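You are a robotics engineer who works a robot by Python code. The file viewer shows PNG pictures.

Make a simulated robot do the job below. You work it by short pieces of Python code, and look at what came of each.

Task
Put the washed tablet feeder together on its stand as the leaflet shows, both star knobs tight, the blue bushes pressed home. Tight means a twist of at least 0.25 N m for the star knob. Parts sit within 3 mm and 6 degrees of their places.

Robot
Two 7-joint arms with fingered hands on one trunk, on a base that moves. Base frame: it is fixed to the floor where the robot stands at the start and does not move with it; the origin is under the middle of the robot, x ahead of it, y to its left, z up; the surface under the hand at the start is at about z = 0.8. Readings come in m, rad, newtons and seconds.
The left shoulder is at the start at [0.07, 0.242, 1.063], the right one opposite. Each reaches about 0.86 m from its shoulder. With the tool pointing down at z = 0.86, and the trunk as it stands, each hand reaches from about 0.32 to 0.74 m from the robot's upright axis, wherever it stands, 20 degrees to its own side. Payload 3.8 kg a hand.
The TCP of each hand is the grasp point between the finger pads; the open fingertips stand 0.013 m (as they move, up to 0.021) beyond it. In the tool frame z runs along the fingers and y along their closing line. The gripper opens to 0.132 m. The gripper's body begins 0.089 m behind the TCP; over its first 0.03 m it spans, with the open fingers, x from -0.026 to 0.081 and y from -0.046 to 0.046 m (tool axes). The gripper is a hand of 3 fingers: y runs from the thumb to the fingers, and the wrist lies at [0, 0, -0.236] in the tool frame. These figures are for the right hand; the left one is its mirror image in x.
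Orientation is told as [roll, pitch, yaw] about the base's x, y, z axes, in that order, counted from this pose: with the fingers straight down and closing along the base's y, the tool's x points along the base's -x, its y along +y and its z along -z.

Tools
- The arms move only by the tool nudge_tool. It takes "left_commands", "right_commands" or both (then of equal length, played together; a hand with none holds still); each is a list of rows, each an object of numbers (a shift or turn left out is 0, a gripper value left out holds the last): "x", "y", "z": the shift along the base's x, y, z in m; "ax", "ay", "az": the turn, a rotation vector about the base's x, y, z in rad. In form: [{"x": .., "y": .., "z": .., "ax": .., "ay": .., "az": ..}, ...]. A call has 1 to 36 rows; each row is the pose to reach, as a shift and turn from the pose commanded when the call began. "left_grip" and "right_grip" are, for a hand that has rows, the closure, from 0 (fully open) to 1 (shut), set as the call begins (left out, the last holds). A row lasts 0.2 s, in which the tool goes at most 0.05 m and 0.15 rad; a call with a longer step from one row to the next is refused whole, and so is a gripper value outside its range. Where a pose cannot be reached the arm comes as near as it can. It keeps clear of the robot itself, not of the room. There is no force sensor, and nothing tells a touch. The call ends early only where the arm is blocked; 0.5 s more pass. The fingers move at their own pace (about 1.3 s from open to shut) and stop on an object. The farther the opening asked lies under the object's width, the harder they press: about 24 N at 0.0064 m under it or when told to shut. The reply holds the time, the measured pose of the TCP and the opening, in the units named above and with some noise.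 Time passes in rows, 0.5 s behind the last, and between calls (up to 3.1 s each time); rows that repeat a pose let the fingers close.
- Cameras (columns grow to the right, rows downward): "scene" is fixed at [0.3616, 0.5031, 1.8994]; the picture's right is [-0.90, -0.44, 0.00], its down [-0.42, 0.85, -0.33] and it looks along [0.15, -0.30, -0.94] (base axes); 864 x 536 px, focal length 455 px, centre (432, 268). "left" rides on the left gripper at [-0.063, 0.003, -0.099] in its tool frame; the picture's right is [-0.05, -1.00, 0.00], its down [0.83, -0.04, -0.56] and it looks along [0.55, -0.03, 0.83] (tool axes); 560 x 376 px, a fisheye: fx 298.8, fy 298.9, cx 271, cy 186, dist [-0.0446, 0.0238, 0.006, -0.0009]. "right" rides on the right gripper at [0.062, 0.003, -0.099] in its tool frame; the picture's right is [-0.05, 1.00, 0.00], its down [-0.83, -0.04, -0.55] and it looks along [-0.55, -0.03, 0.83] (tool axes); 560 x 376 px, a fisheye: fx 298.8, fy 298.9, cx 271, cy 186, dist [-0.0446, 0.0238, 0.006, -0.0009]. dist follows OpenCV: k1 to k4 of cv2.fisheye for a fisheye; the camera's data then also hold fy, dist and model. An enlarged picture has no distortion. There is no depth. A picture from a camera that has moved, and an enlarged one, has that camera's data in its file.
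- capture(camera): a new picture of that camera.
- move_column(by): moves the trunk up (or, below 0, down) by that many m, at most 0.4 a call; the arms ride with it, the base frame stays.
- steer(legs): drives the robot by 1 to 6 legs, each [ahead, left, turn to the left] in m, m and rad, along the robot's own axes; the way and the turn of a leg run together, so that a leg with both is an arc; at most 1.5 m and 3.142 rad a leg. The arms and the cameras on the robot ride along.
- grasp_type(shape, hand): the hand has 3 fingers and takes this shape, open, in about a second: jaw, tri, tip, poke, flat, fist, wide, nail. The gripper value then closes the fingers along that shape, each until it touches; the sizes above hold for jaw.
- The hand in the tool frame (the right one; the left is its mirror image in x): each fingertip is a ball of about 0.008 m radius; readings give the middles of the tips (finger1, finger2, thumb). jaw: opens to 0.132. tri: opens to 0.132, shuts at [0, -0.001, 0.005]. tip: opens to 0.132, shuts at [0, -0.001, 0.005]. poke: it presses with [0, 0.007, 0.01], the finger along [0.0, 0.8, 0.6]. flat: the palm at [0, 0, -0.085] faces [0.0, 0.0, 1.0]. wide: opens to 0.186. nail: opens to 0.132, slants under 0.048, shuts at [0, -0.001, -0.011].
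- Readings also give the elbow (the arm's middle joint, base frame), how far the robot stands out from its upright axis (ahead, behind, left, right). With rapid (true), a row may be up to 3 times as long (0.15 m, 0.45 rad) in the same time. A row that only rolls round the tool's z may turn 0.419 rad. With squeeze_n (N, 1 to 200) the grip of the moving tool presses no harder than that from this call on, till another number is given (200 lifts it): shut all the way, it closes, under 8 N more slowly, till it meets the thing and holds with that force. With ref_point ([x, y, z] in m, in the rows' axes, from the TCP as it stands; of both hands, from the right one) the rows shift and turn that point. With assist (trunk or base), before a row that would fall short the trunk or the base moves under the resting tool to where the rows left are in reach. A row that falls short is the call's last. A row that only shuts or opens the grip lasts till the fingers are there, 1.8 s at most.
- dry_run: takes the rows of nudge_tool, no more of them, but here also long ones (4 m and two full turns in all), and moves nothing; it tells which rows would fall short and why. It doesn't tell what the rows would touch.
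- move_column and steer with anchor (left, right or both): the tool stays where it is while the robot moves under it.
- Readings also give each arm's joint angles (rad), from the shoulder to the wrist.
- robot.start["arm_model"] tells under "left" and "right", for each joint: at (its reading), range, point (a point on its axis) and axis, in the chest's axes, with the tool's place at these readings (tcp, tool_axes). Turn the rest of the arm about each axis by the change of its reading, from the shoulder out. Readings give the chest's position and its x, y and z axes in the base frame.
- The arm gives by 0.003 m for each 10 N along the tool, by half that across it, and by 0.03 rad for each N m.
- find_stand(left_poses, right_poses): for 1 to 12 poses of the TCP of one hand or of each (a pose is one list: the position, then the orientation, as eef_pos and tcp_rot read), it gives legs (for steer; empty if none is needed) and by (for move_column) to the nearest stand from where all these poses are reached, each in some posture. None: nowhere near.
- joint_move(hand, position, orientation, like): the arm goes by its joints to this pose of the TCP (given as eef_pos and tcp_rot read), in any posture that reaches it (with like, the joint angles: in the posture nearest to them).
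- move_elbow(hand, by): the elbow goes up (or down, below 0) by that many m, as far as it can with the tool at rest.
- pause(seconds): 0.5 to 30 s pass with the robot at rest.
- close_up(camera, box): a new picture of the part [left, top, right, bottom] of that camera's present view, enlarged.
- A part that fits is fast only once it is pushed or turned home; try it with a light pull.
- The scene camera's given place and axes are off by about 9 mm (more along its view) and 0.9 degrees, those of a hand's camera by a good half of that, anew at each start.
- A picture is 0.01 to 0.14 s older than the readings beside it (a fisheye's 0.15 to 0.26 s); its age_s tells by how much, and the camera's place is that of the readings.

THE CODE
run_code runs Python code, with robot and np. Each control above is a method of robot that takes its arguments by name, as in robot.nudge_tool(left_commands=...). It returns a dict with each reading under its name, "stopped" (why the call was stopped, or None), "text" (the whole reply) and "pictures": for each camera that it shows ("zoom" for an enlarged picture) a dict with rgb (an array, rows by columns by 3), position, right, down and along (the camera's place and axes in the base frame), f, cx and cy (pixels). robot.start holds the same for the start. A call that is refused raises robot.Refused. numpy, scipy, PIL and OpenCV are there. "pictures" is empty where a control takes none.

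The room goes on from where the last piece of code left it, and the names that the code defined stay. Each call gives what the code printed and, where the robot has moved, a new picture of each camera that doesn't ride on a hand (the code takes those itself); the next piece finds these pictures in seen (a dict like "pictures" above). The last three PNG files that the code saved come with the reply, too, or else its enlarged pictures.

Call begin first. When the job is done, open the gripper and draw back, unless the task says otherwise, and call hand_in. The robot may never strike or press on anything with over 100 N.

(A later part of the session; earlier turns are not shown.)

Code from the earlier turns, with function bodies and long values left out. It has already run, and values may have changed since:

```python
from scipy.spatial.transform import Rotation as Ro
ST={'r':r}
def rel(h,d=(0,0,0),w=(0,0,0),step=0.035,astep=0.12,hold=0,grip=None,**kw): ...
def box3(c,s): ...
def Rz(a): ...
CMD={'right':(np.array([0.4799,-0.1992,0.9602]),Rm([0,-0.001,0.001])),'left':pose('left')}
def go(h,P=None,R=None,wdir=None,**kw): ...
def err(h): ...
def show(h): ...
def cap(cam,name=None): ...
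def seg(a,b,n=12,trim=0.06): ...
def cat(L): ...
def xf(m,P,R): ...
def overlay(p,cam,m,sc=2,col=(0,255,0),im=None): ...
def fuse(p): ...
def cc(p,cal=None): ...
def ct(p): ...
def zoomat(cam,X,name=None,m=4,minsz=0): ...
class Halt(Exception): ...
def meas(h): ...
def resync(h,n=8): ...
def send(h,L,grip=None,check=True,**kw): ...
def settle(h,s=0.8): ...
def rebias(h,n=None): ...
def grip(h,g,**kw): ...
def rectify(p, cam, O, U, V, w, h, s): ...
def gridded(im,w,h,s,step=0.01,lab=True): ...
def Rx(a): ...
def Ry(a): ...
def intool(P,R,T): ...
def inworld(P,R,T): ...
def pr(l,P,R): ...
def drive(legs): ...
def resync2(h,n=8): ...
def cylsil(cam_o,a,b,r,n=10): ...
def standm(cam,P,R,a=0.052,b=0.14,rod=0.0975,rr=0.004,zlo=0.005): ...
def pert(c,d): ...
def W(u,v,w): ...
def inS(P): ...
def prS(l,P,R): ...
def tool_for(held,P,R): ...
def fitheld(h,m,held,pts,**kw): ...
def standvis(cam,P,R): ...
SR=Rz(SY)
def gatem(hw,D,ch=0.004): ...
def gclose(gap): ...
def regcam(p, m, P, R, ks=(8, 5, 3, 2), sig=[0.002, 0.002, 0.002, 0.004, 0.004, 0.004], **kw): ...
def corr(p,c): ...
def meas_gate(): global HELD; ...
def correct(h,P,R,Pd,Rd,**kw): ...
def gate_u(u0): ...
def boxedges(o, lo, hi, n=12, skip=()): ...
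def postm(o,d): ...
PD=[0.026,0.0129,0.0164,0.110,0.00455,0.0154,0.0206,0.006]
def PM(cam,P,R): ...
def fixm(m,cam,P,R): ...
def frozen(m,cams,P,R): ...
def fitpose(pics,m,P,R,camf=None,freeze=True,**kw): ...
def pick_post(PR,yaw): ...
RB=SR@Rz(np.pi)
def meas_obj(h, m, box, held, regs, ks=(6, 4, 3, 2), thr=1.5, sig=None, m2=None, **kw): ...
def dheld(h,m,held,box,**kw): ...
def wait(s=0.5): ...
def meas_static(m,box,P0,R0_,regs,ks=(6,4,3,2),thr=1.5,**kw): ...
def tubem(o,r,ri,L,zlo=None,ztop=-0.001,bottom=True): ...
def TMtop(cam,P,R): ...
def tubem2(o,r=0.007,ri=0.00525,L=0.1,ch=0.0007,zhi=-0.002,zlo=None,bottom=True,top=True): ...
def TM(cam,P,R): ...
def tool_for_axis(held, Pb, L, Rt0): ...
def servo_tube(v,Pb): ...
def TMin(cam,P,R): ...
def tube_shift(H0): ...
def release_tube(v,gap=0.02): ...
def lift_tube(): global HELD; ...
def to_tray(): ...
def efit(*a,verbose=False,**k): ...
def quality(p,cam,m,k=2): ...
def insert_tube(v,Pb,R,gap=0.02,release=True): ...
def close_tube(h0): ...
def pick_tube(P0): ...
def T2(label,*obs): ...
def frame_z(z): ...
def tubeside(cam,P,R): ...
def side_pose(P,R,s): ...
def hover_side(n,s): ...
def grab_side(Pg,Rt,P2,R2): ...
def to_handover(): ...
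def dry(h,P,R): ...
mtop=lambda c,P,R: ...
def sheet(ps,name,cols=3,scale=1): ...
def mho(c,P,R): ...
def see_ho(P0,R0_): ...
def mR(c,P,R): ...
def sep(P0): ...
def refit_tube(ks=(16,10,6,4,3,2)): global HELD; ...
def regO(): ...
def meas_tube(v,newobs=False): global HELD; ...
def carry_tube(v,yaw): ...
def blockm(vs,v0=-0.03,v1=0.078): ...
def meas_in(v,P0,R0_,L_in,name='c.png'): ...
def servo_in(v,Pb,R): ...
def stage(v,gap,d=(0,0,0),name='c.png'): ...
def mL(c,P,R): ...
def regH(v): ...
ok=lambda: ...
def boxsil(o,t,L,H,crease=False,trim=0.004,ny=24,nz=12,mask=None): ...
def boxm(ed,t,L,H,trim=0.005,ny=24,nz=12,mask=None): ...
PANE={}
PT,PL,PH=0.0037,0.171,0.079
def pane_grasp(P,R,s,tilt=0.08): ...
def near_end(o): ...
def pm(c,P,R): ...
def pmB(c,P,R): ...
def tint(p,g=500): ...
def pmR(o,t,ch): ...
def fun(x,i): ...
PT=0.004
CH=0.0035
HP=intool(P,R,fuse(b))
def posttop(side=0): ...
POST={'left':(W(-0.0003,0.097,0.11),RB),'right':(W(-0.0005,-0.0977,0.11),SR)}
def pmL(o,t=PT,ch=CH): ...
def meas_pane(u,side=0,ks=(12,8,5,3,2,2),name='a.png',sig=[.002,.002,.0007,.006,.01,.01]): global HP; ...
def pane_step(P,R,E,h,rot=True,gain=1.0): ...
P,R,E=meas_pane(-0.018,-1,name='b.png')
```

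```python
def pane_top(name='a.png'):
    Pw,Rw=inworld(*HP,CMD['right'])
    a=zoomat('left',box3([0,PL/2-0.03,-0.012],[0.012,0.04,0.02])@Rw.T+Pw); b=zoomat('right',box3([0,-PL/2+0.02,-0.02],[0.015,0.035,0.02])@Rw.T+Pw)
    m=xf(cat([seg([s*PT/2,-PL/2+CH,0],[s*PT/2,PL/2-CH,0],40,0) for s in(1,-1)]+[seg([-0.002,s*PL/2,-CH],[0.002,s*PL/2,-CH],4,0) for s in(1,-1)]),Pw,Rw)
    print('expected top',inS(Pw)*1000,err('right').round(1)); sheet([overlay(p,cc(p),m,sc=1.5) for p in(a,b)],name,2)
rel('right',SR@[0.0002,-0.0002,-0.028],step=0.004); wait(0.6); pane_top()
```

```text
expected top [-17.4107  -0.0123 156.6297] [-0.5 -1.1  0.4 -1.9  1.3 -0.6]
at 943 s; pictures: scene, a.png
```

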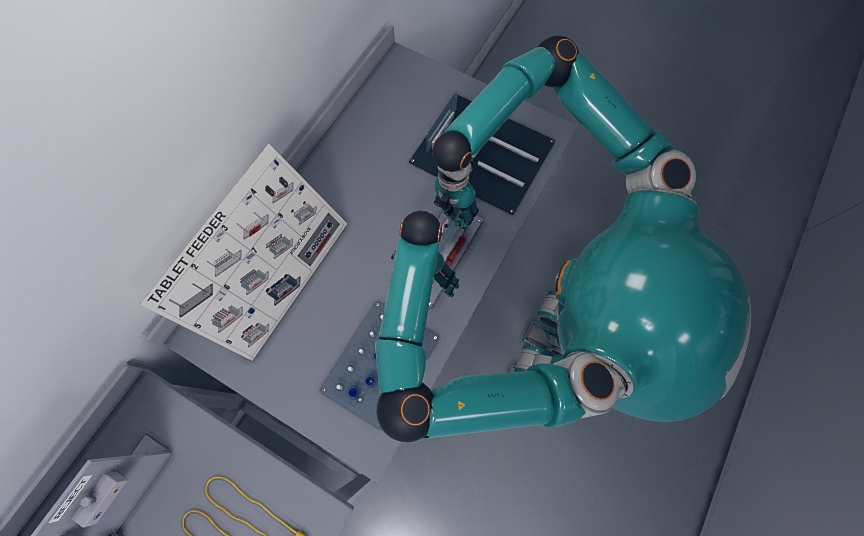

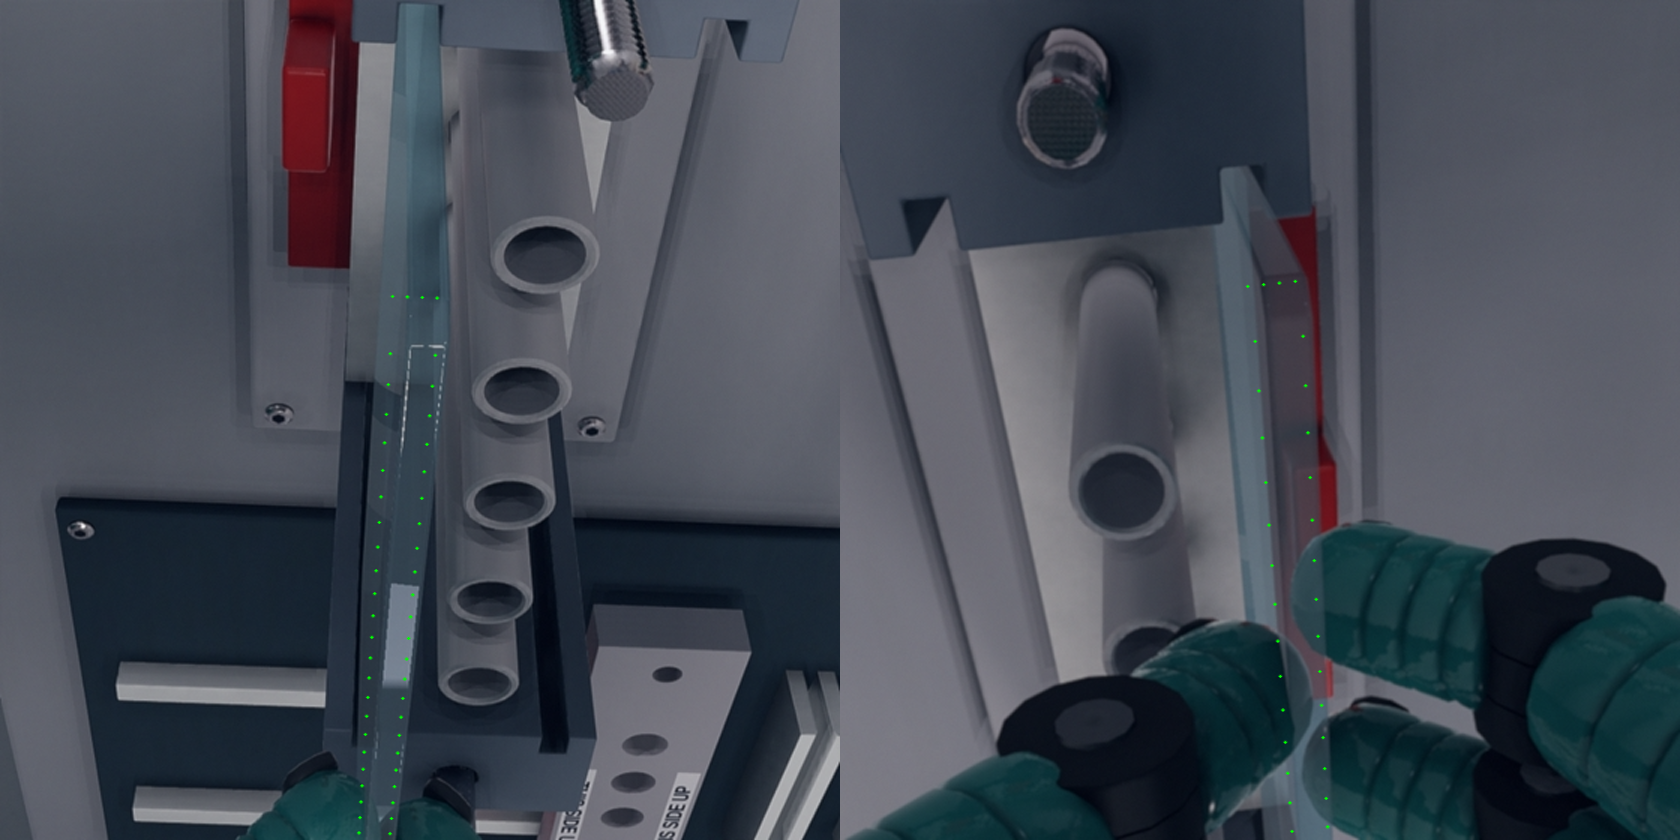

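```python
rel('right',[0,0,-0.0265],step=0.004); wait(0.6); pane_top()
a=zoomat('left',box3(CMD['right'][0],[0.03,0.03,0.025])); sheet([a],'b.png',1,1.5)
```

```text
expected top [-17.4107  -0.0123 130.1297] [ 0.2  1.2 -0.9 -1.   0.2  0.4]
at 946 s; pictures: scene, a.png, b.png
```

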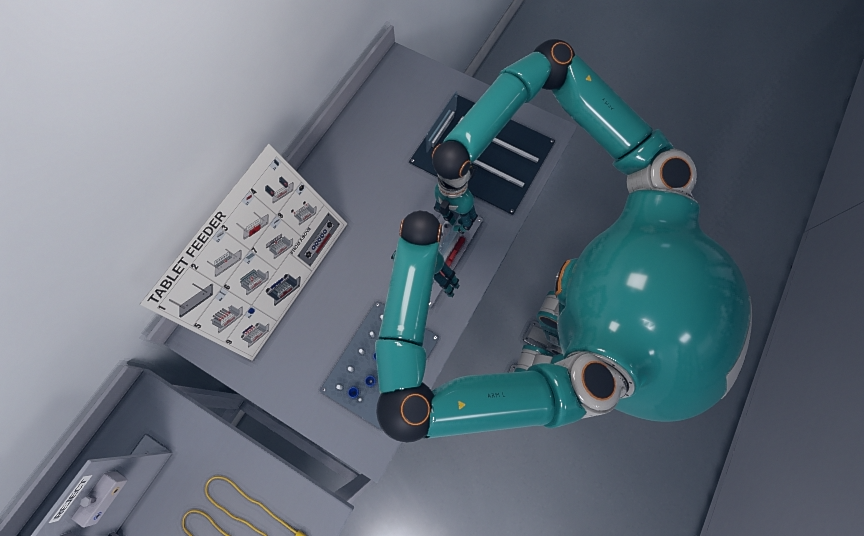

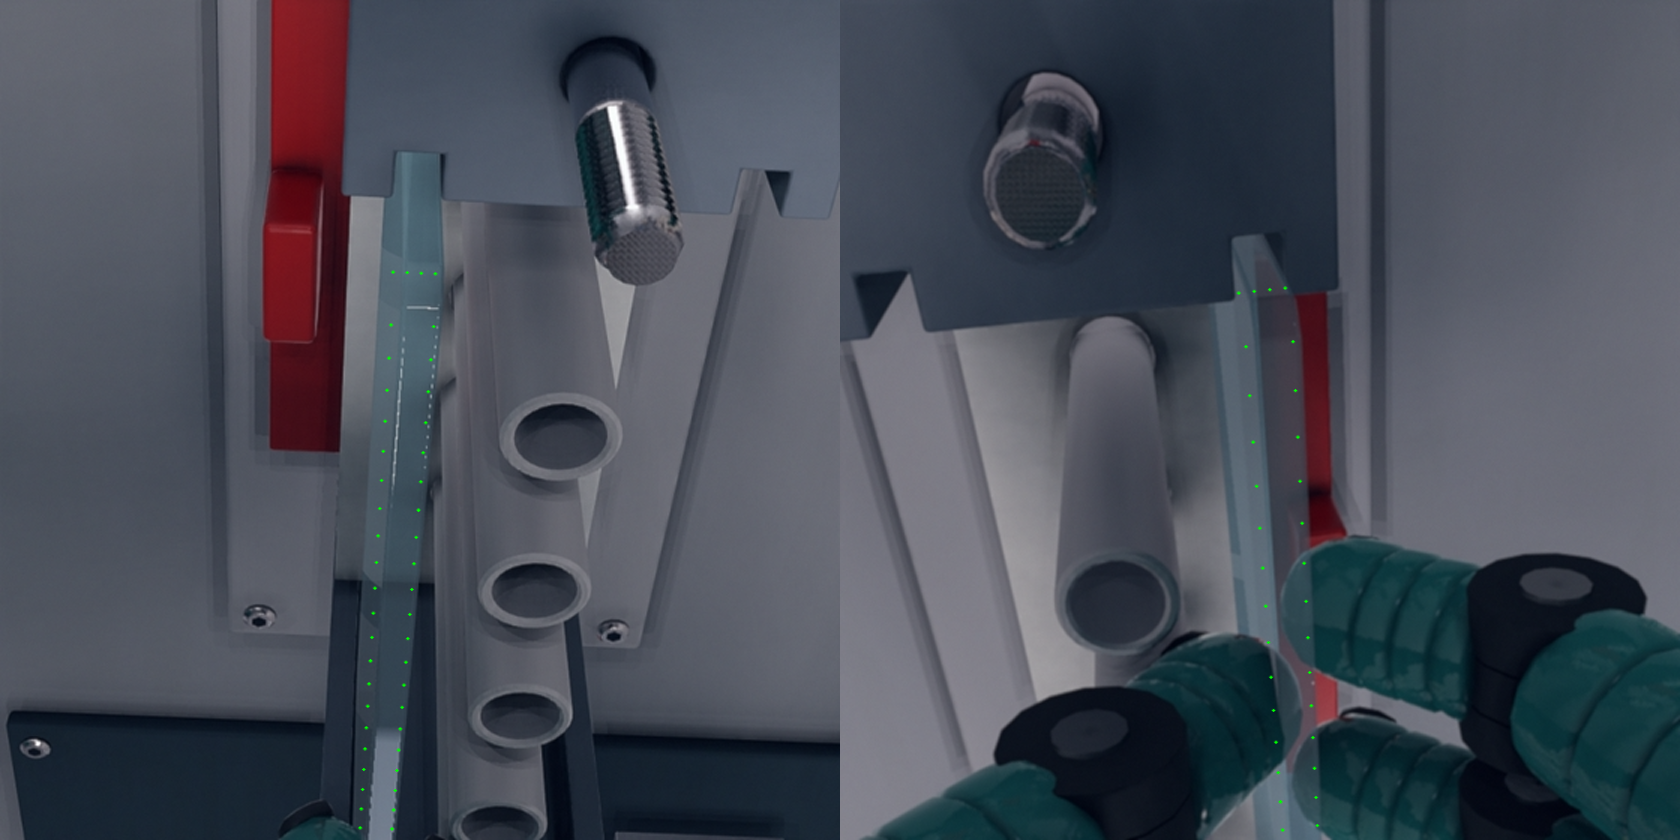

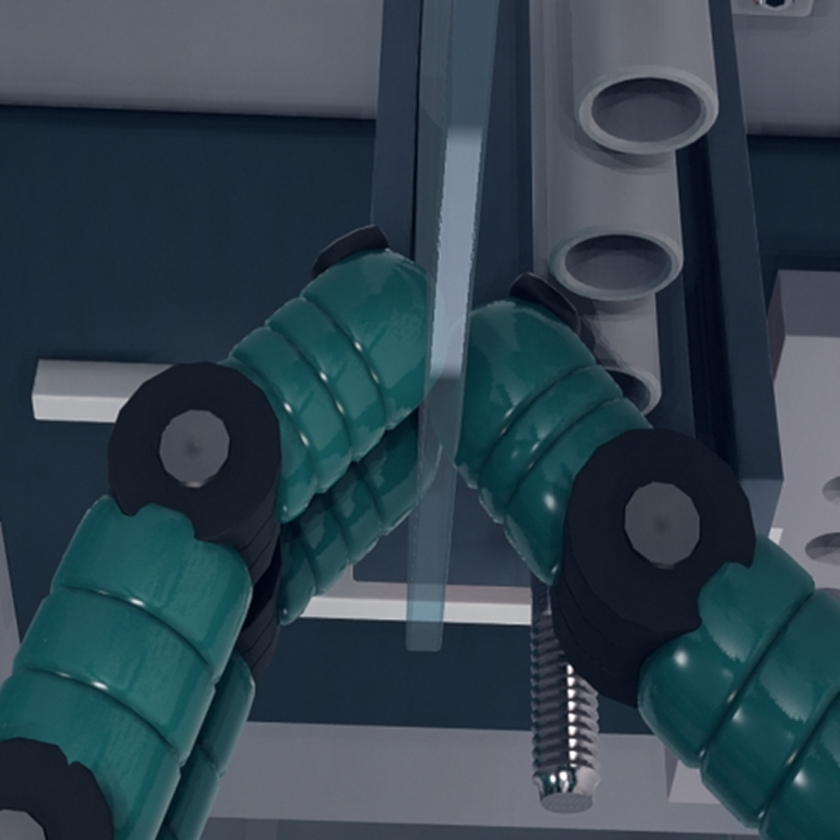

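```python
print(grip('right',gclose(0.008))); wait(0.8)
rel('right',[0,0,0.02],step=0.007); wait(0.6)
def pane_seated(u,name='a.png'):
    Pw,Rw=W(u,0,0.109),SR
    a=zoomat('left',box3([0,PL/2-0.02,-0.005],[0.02,0.035,0.012])@Rw.T+Pw); b=zoomat('right',box3([0,-PL/2+0.015,-0.005],[0.02,0.03,0.012])@Rw.T+Pw)
    m=xf(cat([seg([s*PT/2,-PL/2+CH,0],[s*PT/2,PL/2-CH,0],40,0) for s in(1,-1)]+[seg([-0.002,s*(PL/2-CH),0],[0.002,s*(PL/2-CH),0],4,0) for s in(1,-1)]),Pw,Rw)
    sheet([overlay(p,cc(p),m,sc=1.5) for p in(a,b)],name,2)
pane_seated(-0.018)
```

```text
(0.0077, array([[ 0.0114,  0.0091,  0.0038],
       [-0.0123,  0.0094,  0.0035],
       [ 0.0013, -0.0103,  0.0027]]))
at 949 s; pictures: scene, a.png
```

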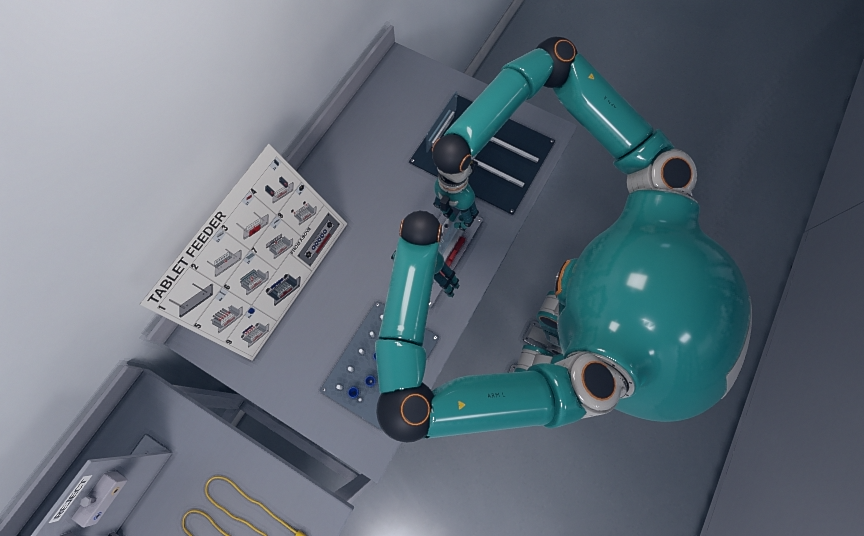

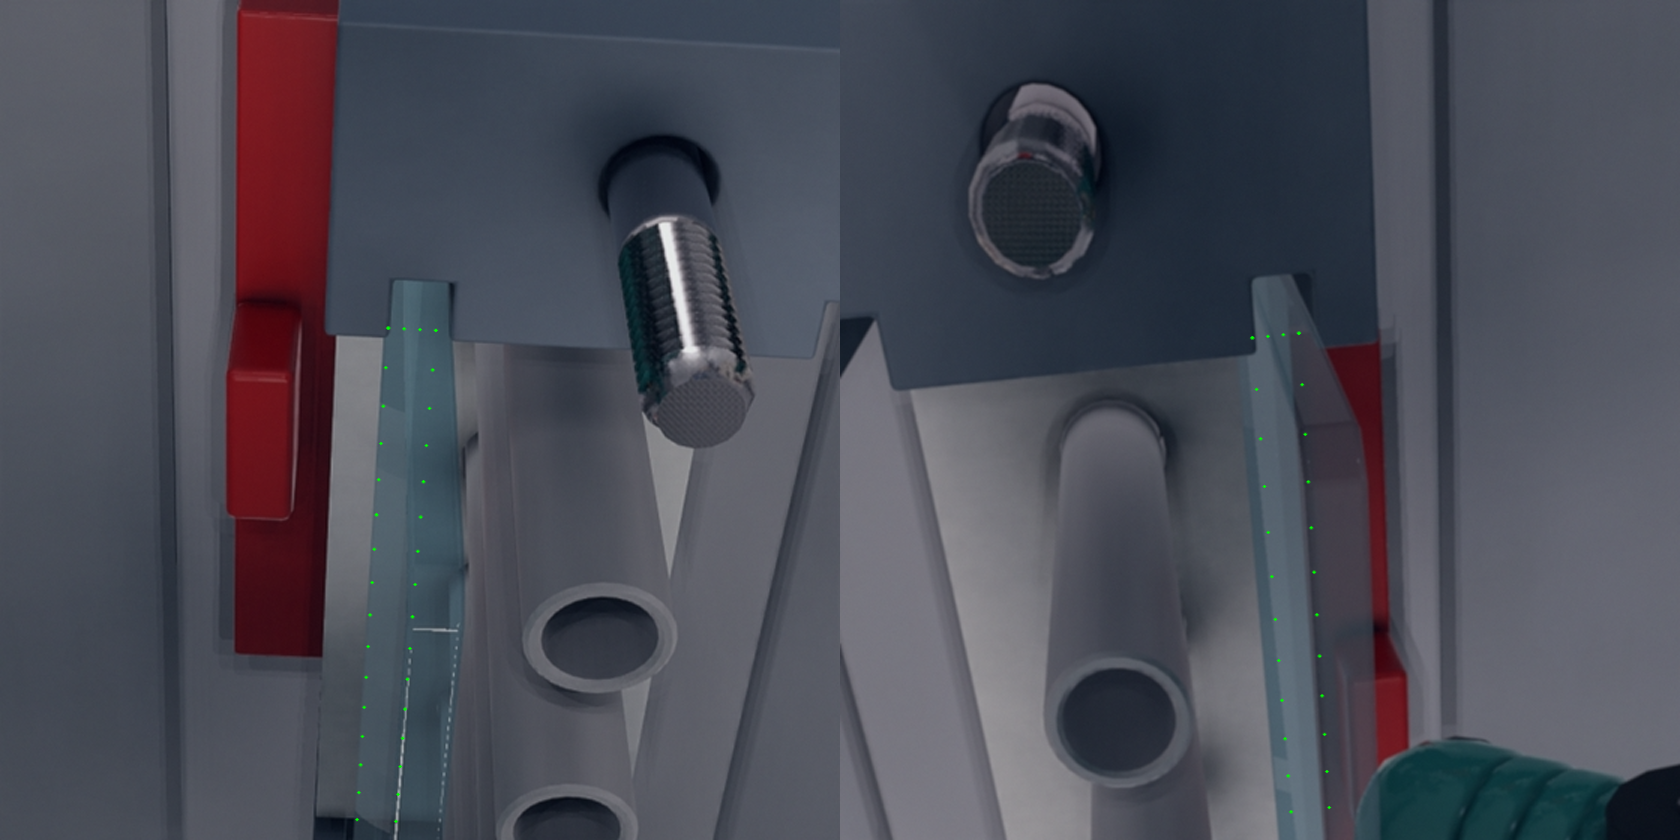

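```python
rel('right',[0,0,-0.0195],step=0.004); wait(0.6); pane_top('b.png')
print(grip('right',gclose(0.0115))); wait(0.8)
pane_seated(-0.018)
```

```text
expected top [-17.4107  -0.0123 130.6297] [ 0.4 -0.2 -1.1 -1.9  1.3 -0.6]
(0.0124, array([[ 0.0118,  0.0089,  0.003 ],
       [-0.0113,  0.0097,  0.0029],
       [-0.0003, -0.0089,  0.0013]]))
at 952 s; pictures: scene, b.png, a.png
```

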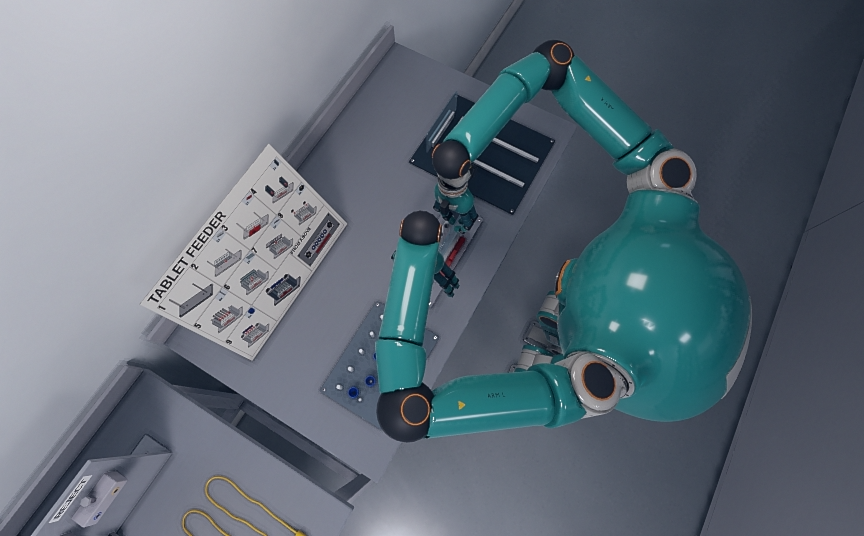

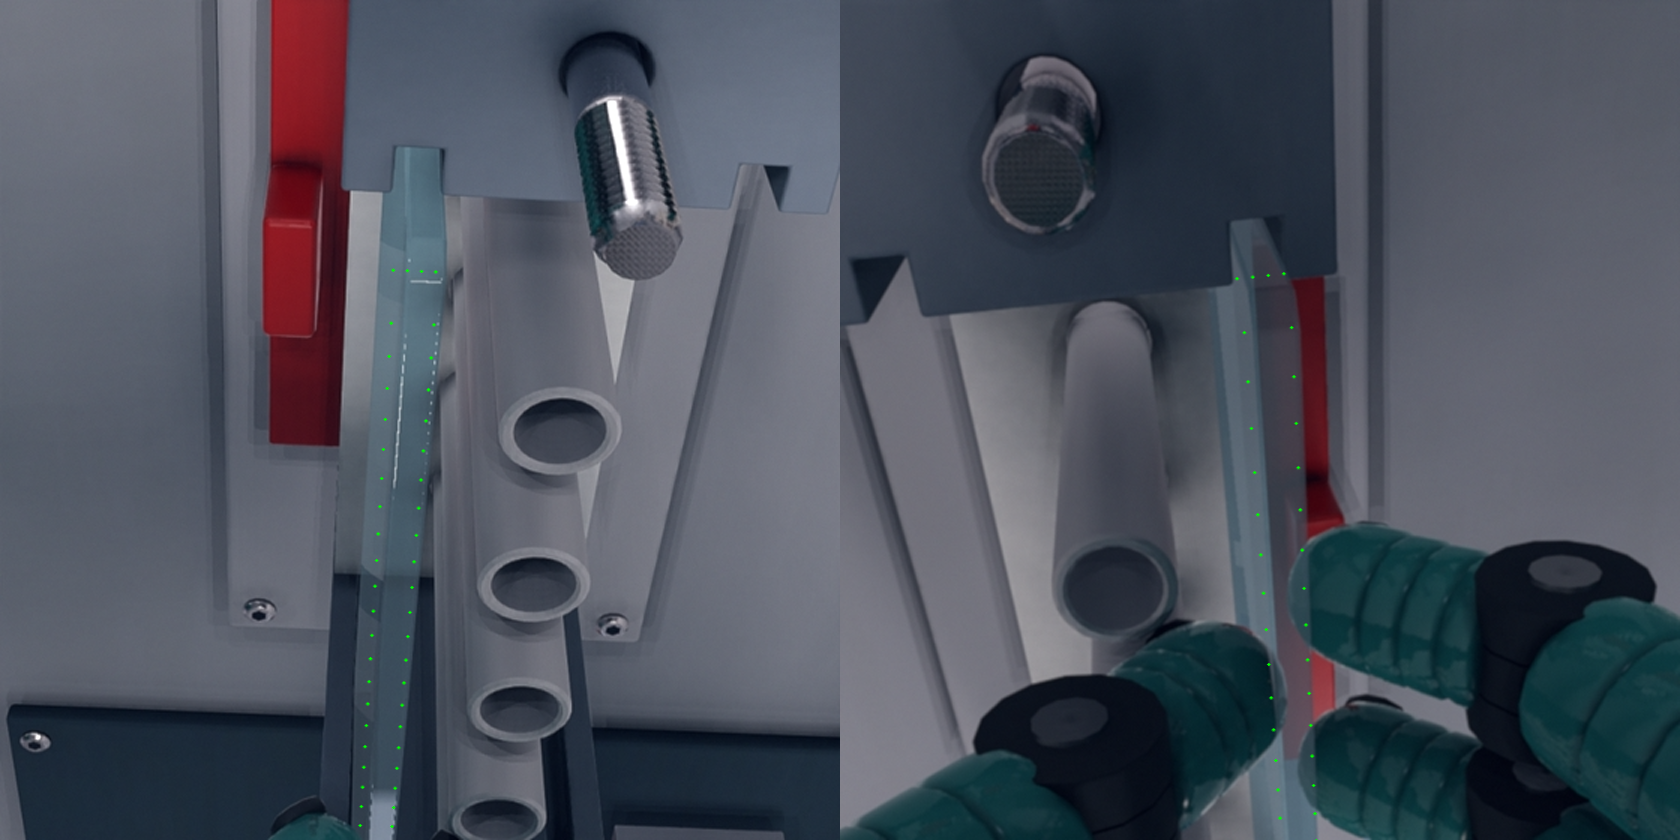

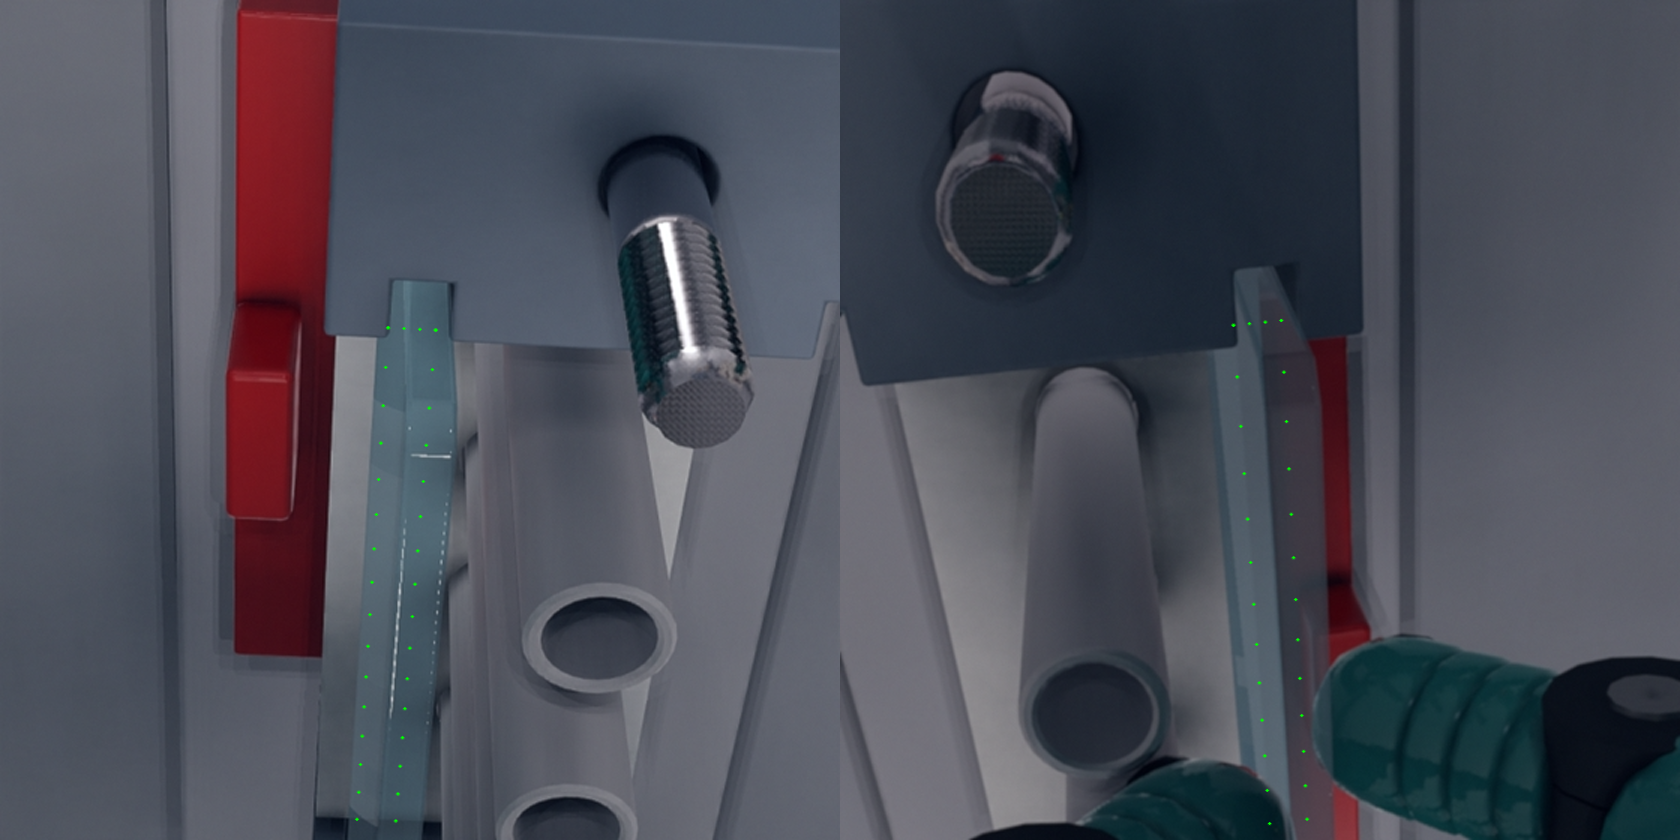

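```python
print(ST['r']['right_finger_gap'],np.ravel(ST['r']['right_fingertips']))
r=send('right',[(np.array([0,0,0.002]),np.zeros(3))]*4,grip=gclose(0.017),check=False); wait(0.8)
print(ST['r']['right_finger_gap'],np.ravel(ST['r']['right_fingertips']))
pane_seated(-0.018)
```

```text
0.0106 [ 0.0115  0.0105  0.003  -0.0119  0.0098  0.0037 -0.0004 -0.0089  0.0022]
0.0173 [ 0.0121  0.0161  0.0051 -0.0117  0.0162  0.0053 -0.0003 -0.0174  0.0046]
at 954 s; pictures: scene, a.png
```

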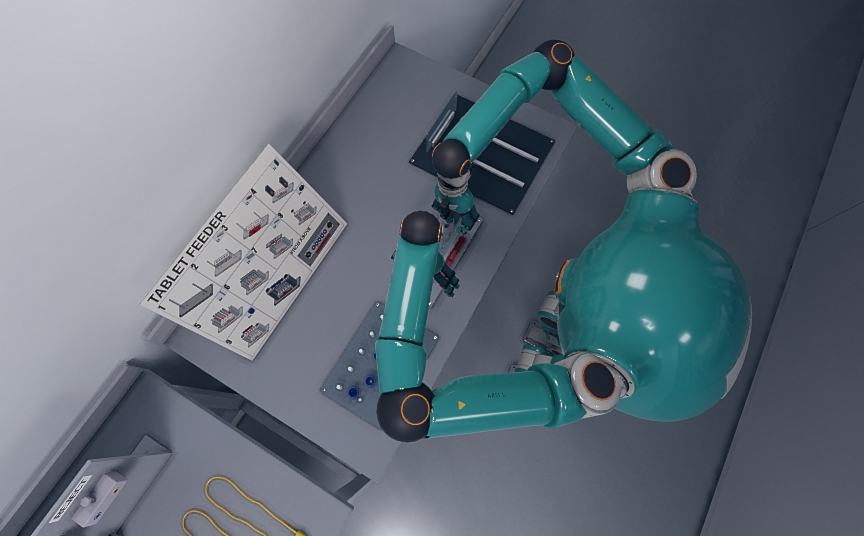

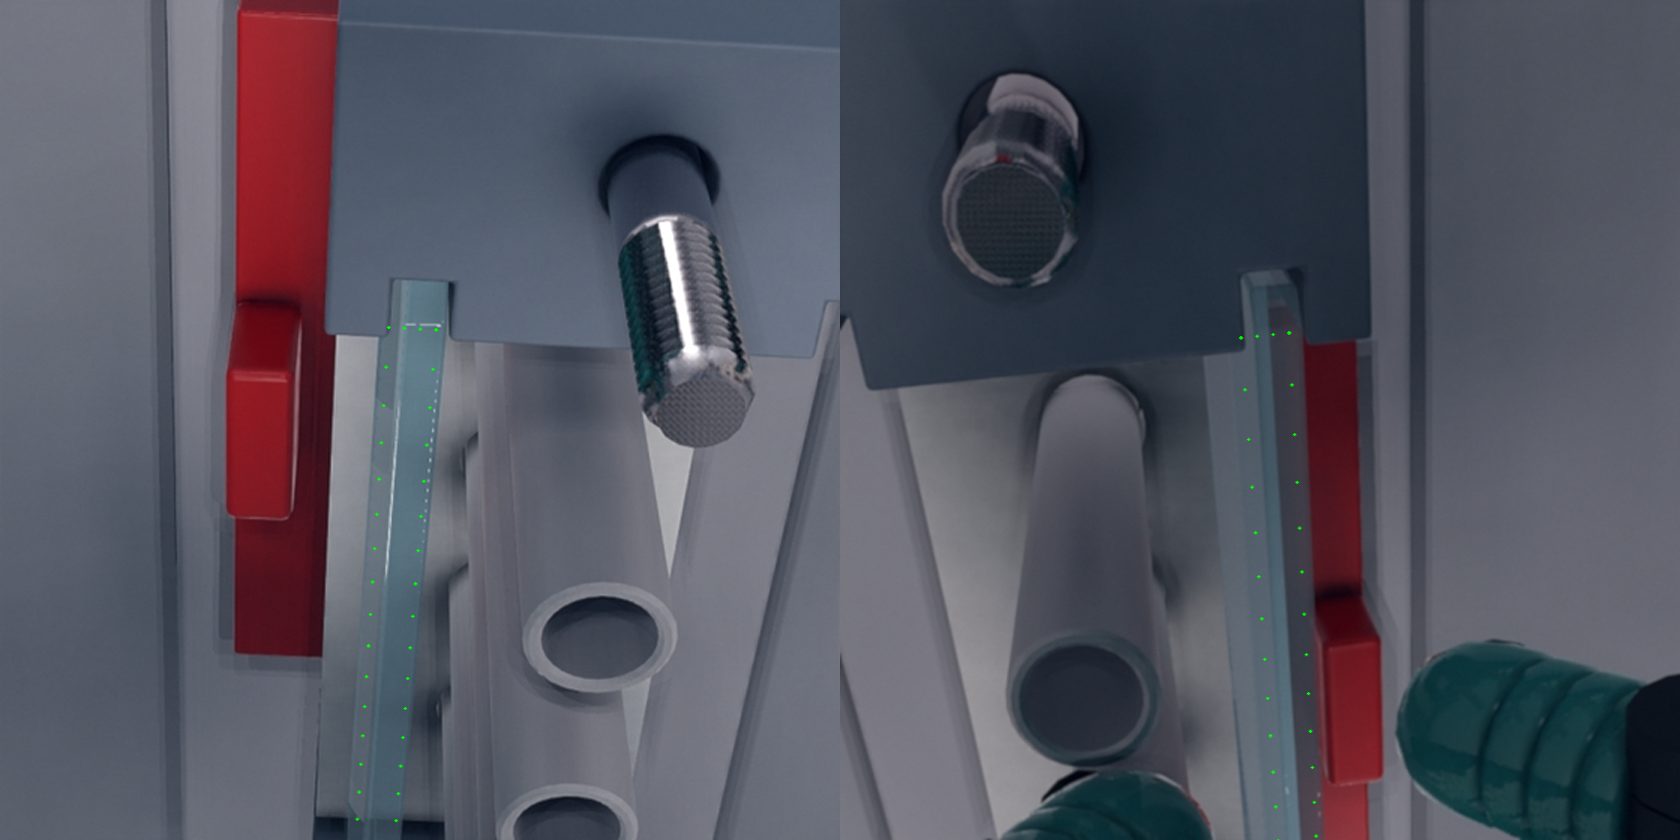

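```python
rel('right',[0,0,0.07],step=0.015); go('left',W(0.012,0.11,0.14))
Pg,Rt=pane_grasp(*PANE['2'],-0.052,tilt=0.11)
go('right',Pg+[0,0,0.12],Rt,grip=gclose(0.018)); go('right',Pg+[0,0,0.03],step=0.02); go('right',Pg,step=0.008); settle('right'); show('right')
P,R=PANE['2']; p=zoomat('right',box3([0,-0.06,-PH/2],[0.01,0.035,PH/2])@R.T+P)
P2,R2=fitpose([p],lambda c,P,R:pmR(R.T@(c['position']-P),PT,CH),P,R,ks=(12,8,5,3,2),thr=1.0,free=(0,1,4),sig=[.002,.002,.001,.01,.01,.01]); print((P2-P)*1000,intool(P2,R2,fuse(p))[0]*1000,np.ravel(ST['r']['right_fingertips']))
sheet(ST['ov']+[cap('right')],'a.png',2)
```

```text
pane up in tool [ 0.      0.1098 -0.994 ]
right cmd [ 0.6933 -0.2609  0.8818] [0.11  0.    1.513] err [ 0.9  0.6 -0.2 -2.   0.1  2.9] gap 0.0188 q [ 1.95  1.1  -1.45  0.89  1.78 -1.65 -2.86] t 962.7
[-0.2951  0.0285  0.    ] [-51.9908   0.4009  -2.4255] [ 0.0123  0.0176  0.0049 -0.0119  0.0172  0.005  -0.0001 -0.0185  0.0039]
at 963 s; pictures: scene, a.png
```

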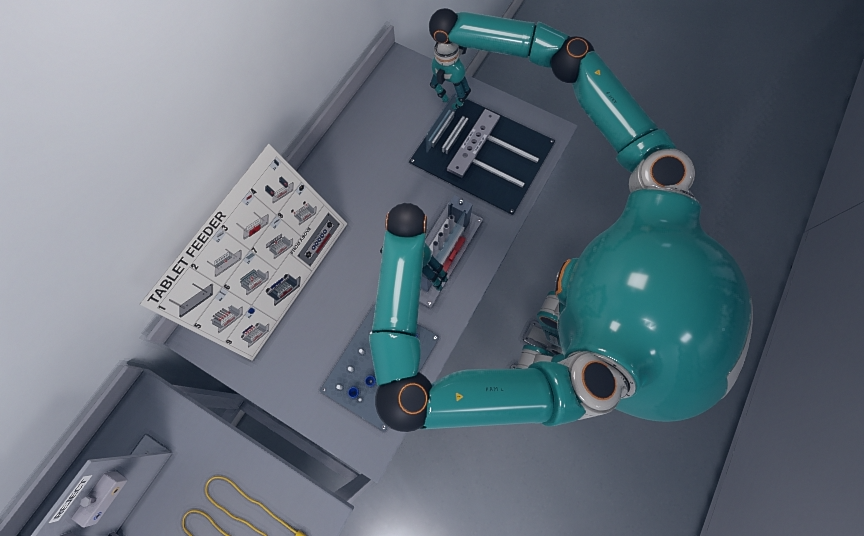

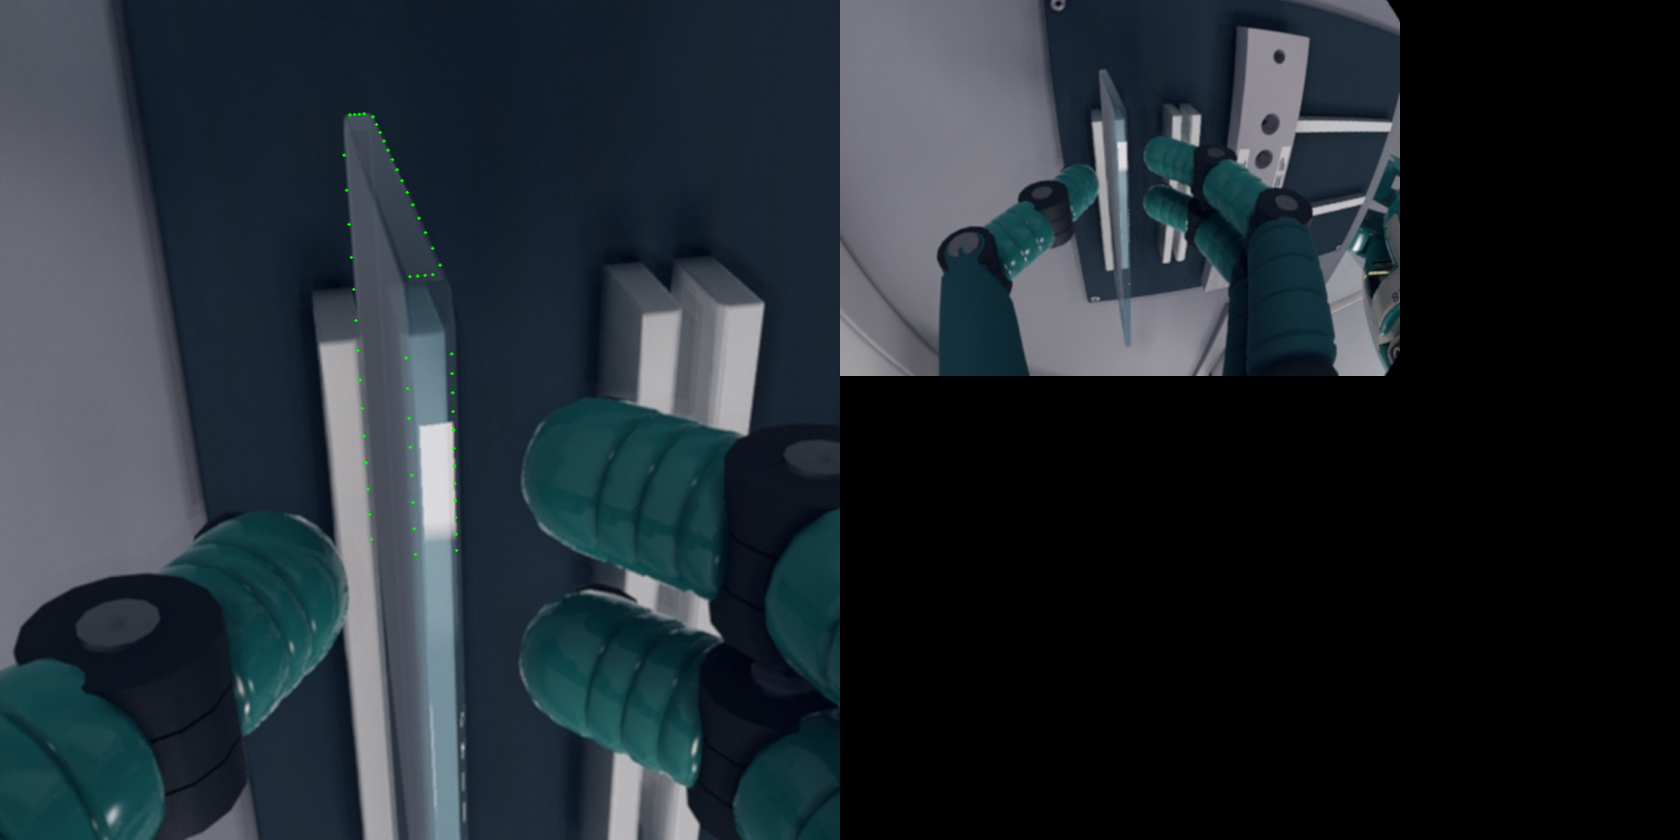

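```python
rel('right',CMD['right'][1]@[0,-0.0006,0]+[0,0,-0.0007])
print(grip('right',gclose(0.008))[0]); print(grip('right',1.0)); wait(0.8)
HP=(np.array([-0.052,0.0018,-0.003]),intool(P2,R2,CMD['right'])[1])
rel('right',[0,0,0.035],step=0.005); settle('right'); show('right')
def refit_pane(ks=(24,16,10,6,4,3,2),t=False):
    global HP
    Pw,Rw=inworld(*HP,CMD['right']); p=zoomat('right',box3([0,-0.06,-PH/2],[0.012,0.038,PH/2])@Rw.T+Pw)
    piv=HP[0]+HP[1]@[0,HP[1][:,1]@(-HP[0]),-0.006]; q=tint(p,350) if t else p; c=ct(p); m=pmR(HP[1].T@(c['position']-HP[0]),PT,CH)
    def ex(x): dR=Ro.from_rotvec(x[1:4]).as_matrix(); return piv+[x[4],x[0],0]+dR@(HP[0]-piv),dR@HP[1]
    x=efit([q],lambda x,i:(c,xf(m,*ex(x))),np.zeros(5),ks=ks,thr=1.0,prior=lambda x:np.array([x[4]/0.001])); HP=ex(x); print('pane refit',(x*1000).round(1))
    ST['ov']=[overlay(p,c,xf(m,*HP),sc=1.5)]
HP0=HP; dR=Rx(0.015)@Ry(0.045); HP=(dR@HP[0],dR@HP[1]); print(HP[0])
refit_pane(); sheet(ST['ov'],'a.png',1)
```

```text
0.0068
(0.0001, array([[ 0.0122,  0.0069,  0.0048],
       [-0.0117,  0.0071,  0.0045],
       [-0.0003, -0.0084,  0.0043]]))
right cmd [ 0.6939 -0.2609  0.9161] [0.11  0.    1.513] err [-0.3  0.8 -0.4 -2.   0.1  0.9] gap 0.0001 q [ 2.04  1.11 -1.5   0.87  1.82 -1.7  -2.88] t 968.9
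[-0.0521  0.0018 -0.0006]
pane refit [ -1.1  -8.6 -12.7  31.8  -1.1]
at 969 s; pictures: scene, a.png
```

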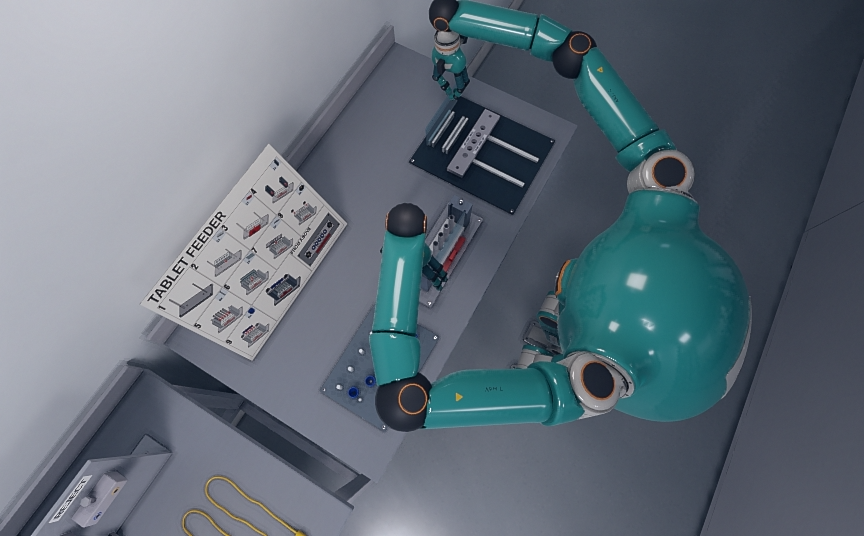

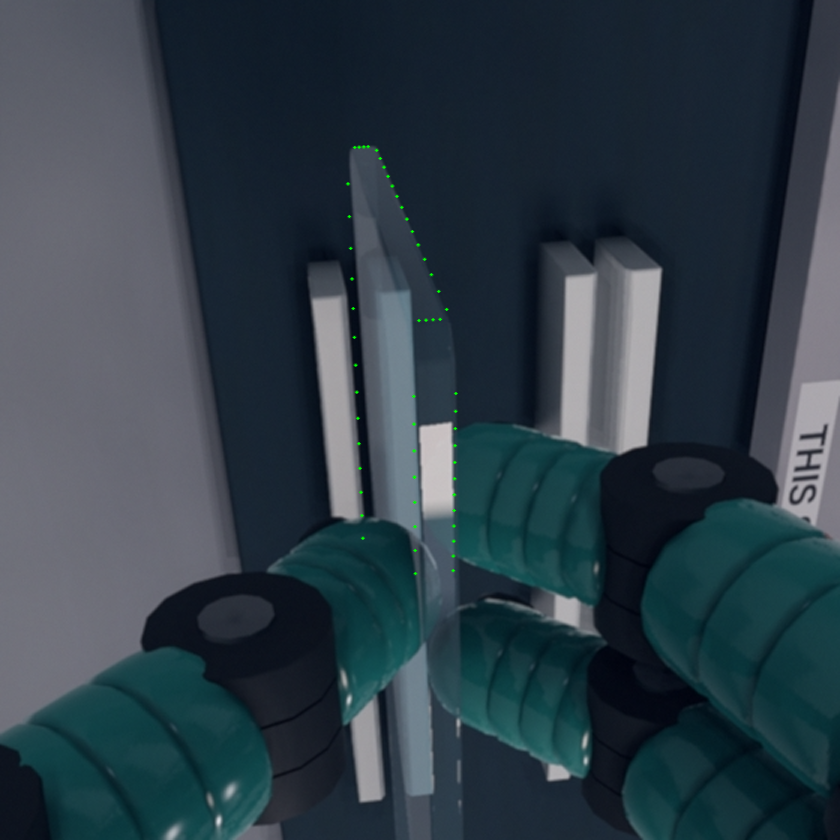

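```python
dR=Rz(-0.028); HP=(dR@HP[0],dR@HP[1])
rel('right',[0,0,0.06],step=0.015)
go('right',*tool_for(HP,W(0.1,-0.02,0.205),SR),step=0.02); settle('right'); refit_pane(ks=(14,10,6,4,3,2),t=True); ov=ST['ov']
go('right',*tool_for(HP,W(0.05,0,0.21),SR),step=0.012); go('right',*tool_for(HP,W(0.018,0,0.21),SR),step=0.012); go('right',*tool_for(HP,W(0.018,0,0.201),SR),step=0.006); settle('right'); show('right')
P,R,E=meas_pane(0.018,ks=(24,20,14,10,6,4,3,2)); sheet(ov,'b.png',1)
```

```text
pane refit [ 0.6 -9.  10.7 -4.2 -0. ]
right cmd [0.5473 0.0772 1.0115] [ 0.108 -0.043  1.51 ] err [-0.8 -0.4  1.1  2.3  2.5  1.1] gap 0.0001 q [ 2.28  0.84 -1.34  1.54  2.02 -1.68 -1.85] t 978.7
shift L [1.12 0.45] R [-0.7  -0.65] yaw [np.float64(-2.4), np.float64(5.5)]
corner - groove bottom: +v [ 0.05 -1.37 15.18]  -v [ 0.31  1.39 14.37] rot [4.7 5.1 0.1] q [0.87 0.88]
  in hand [-52.51   1.04  -3.07]
at 979 s; pictures: scene, a.png, b.png
```

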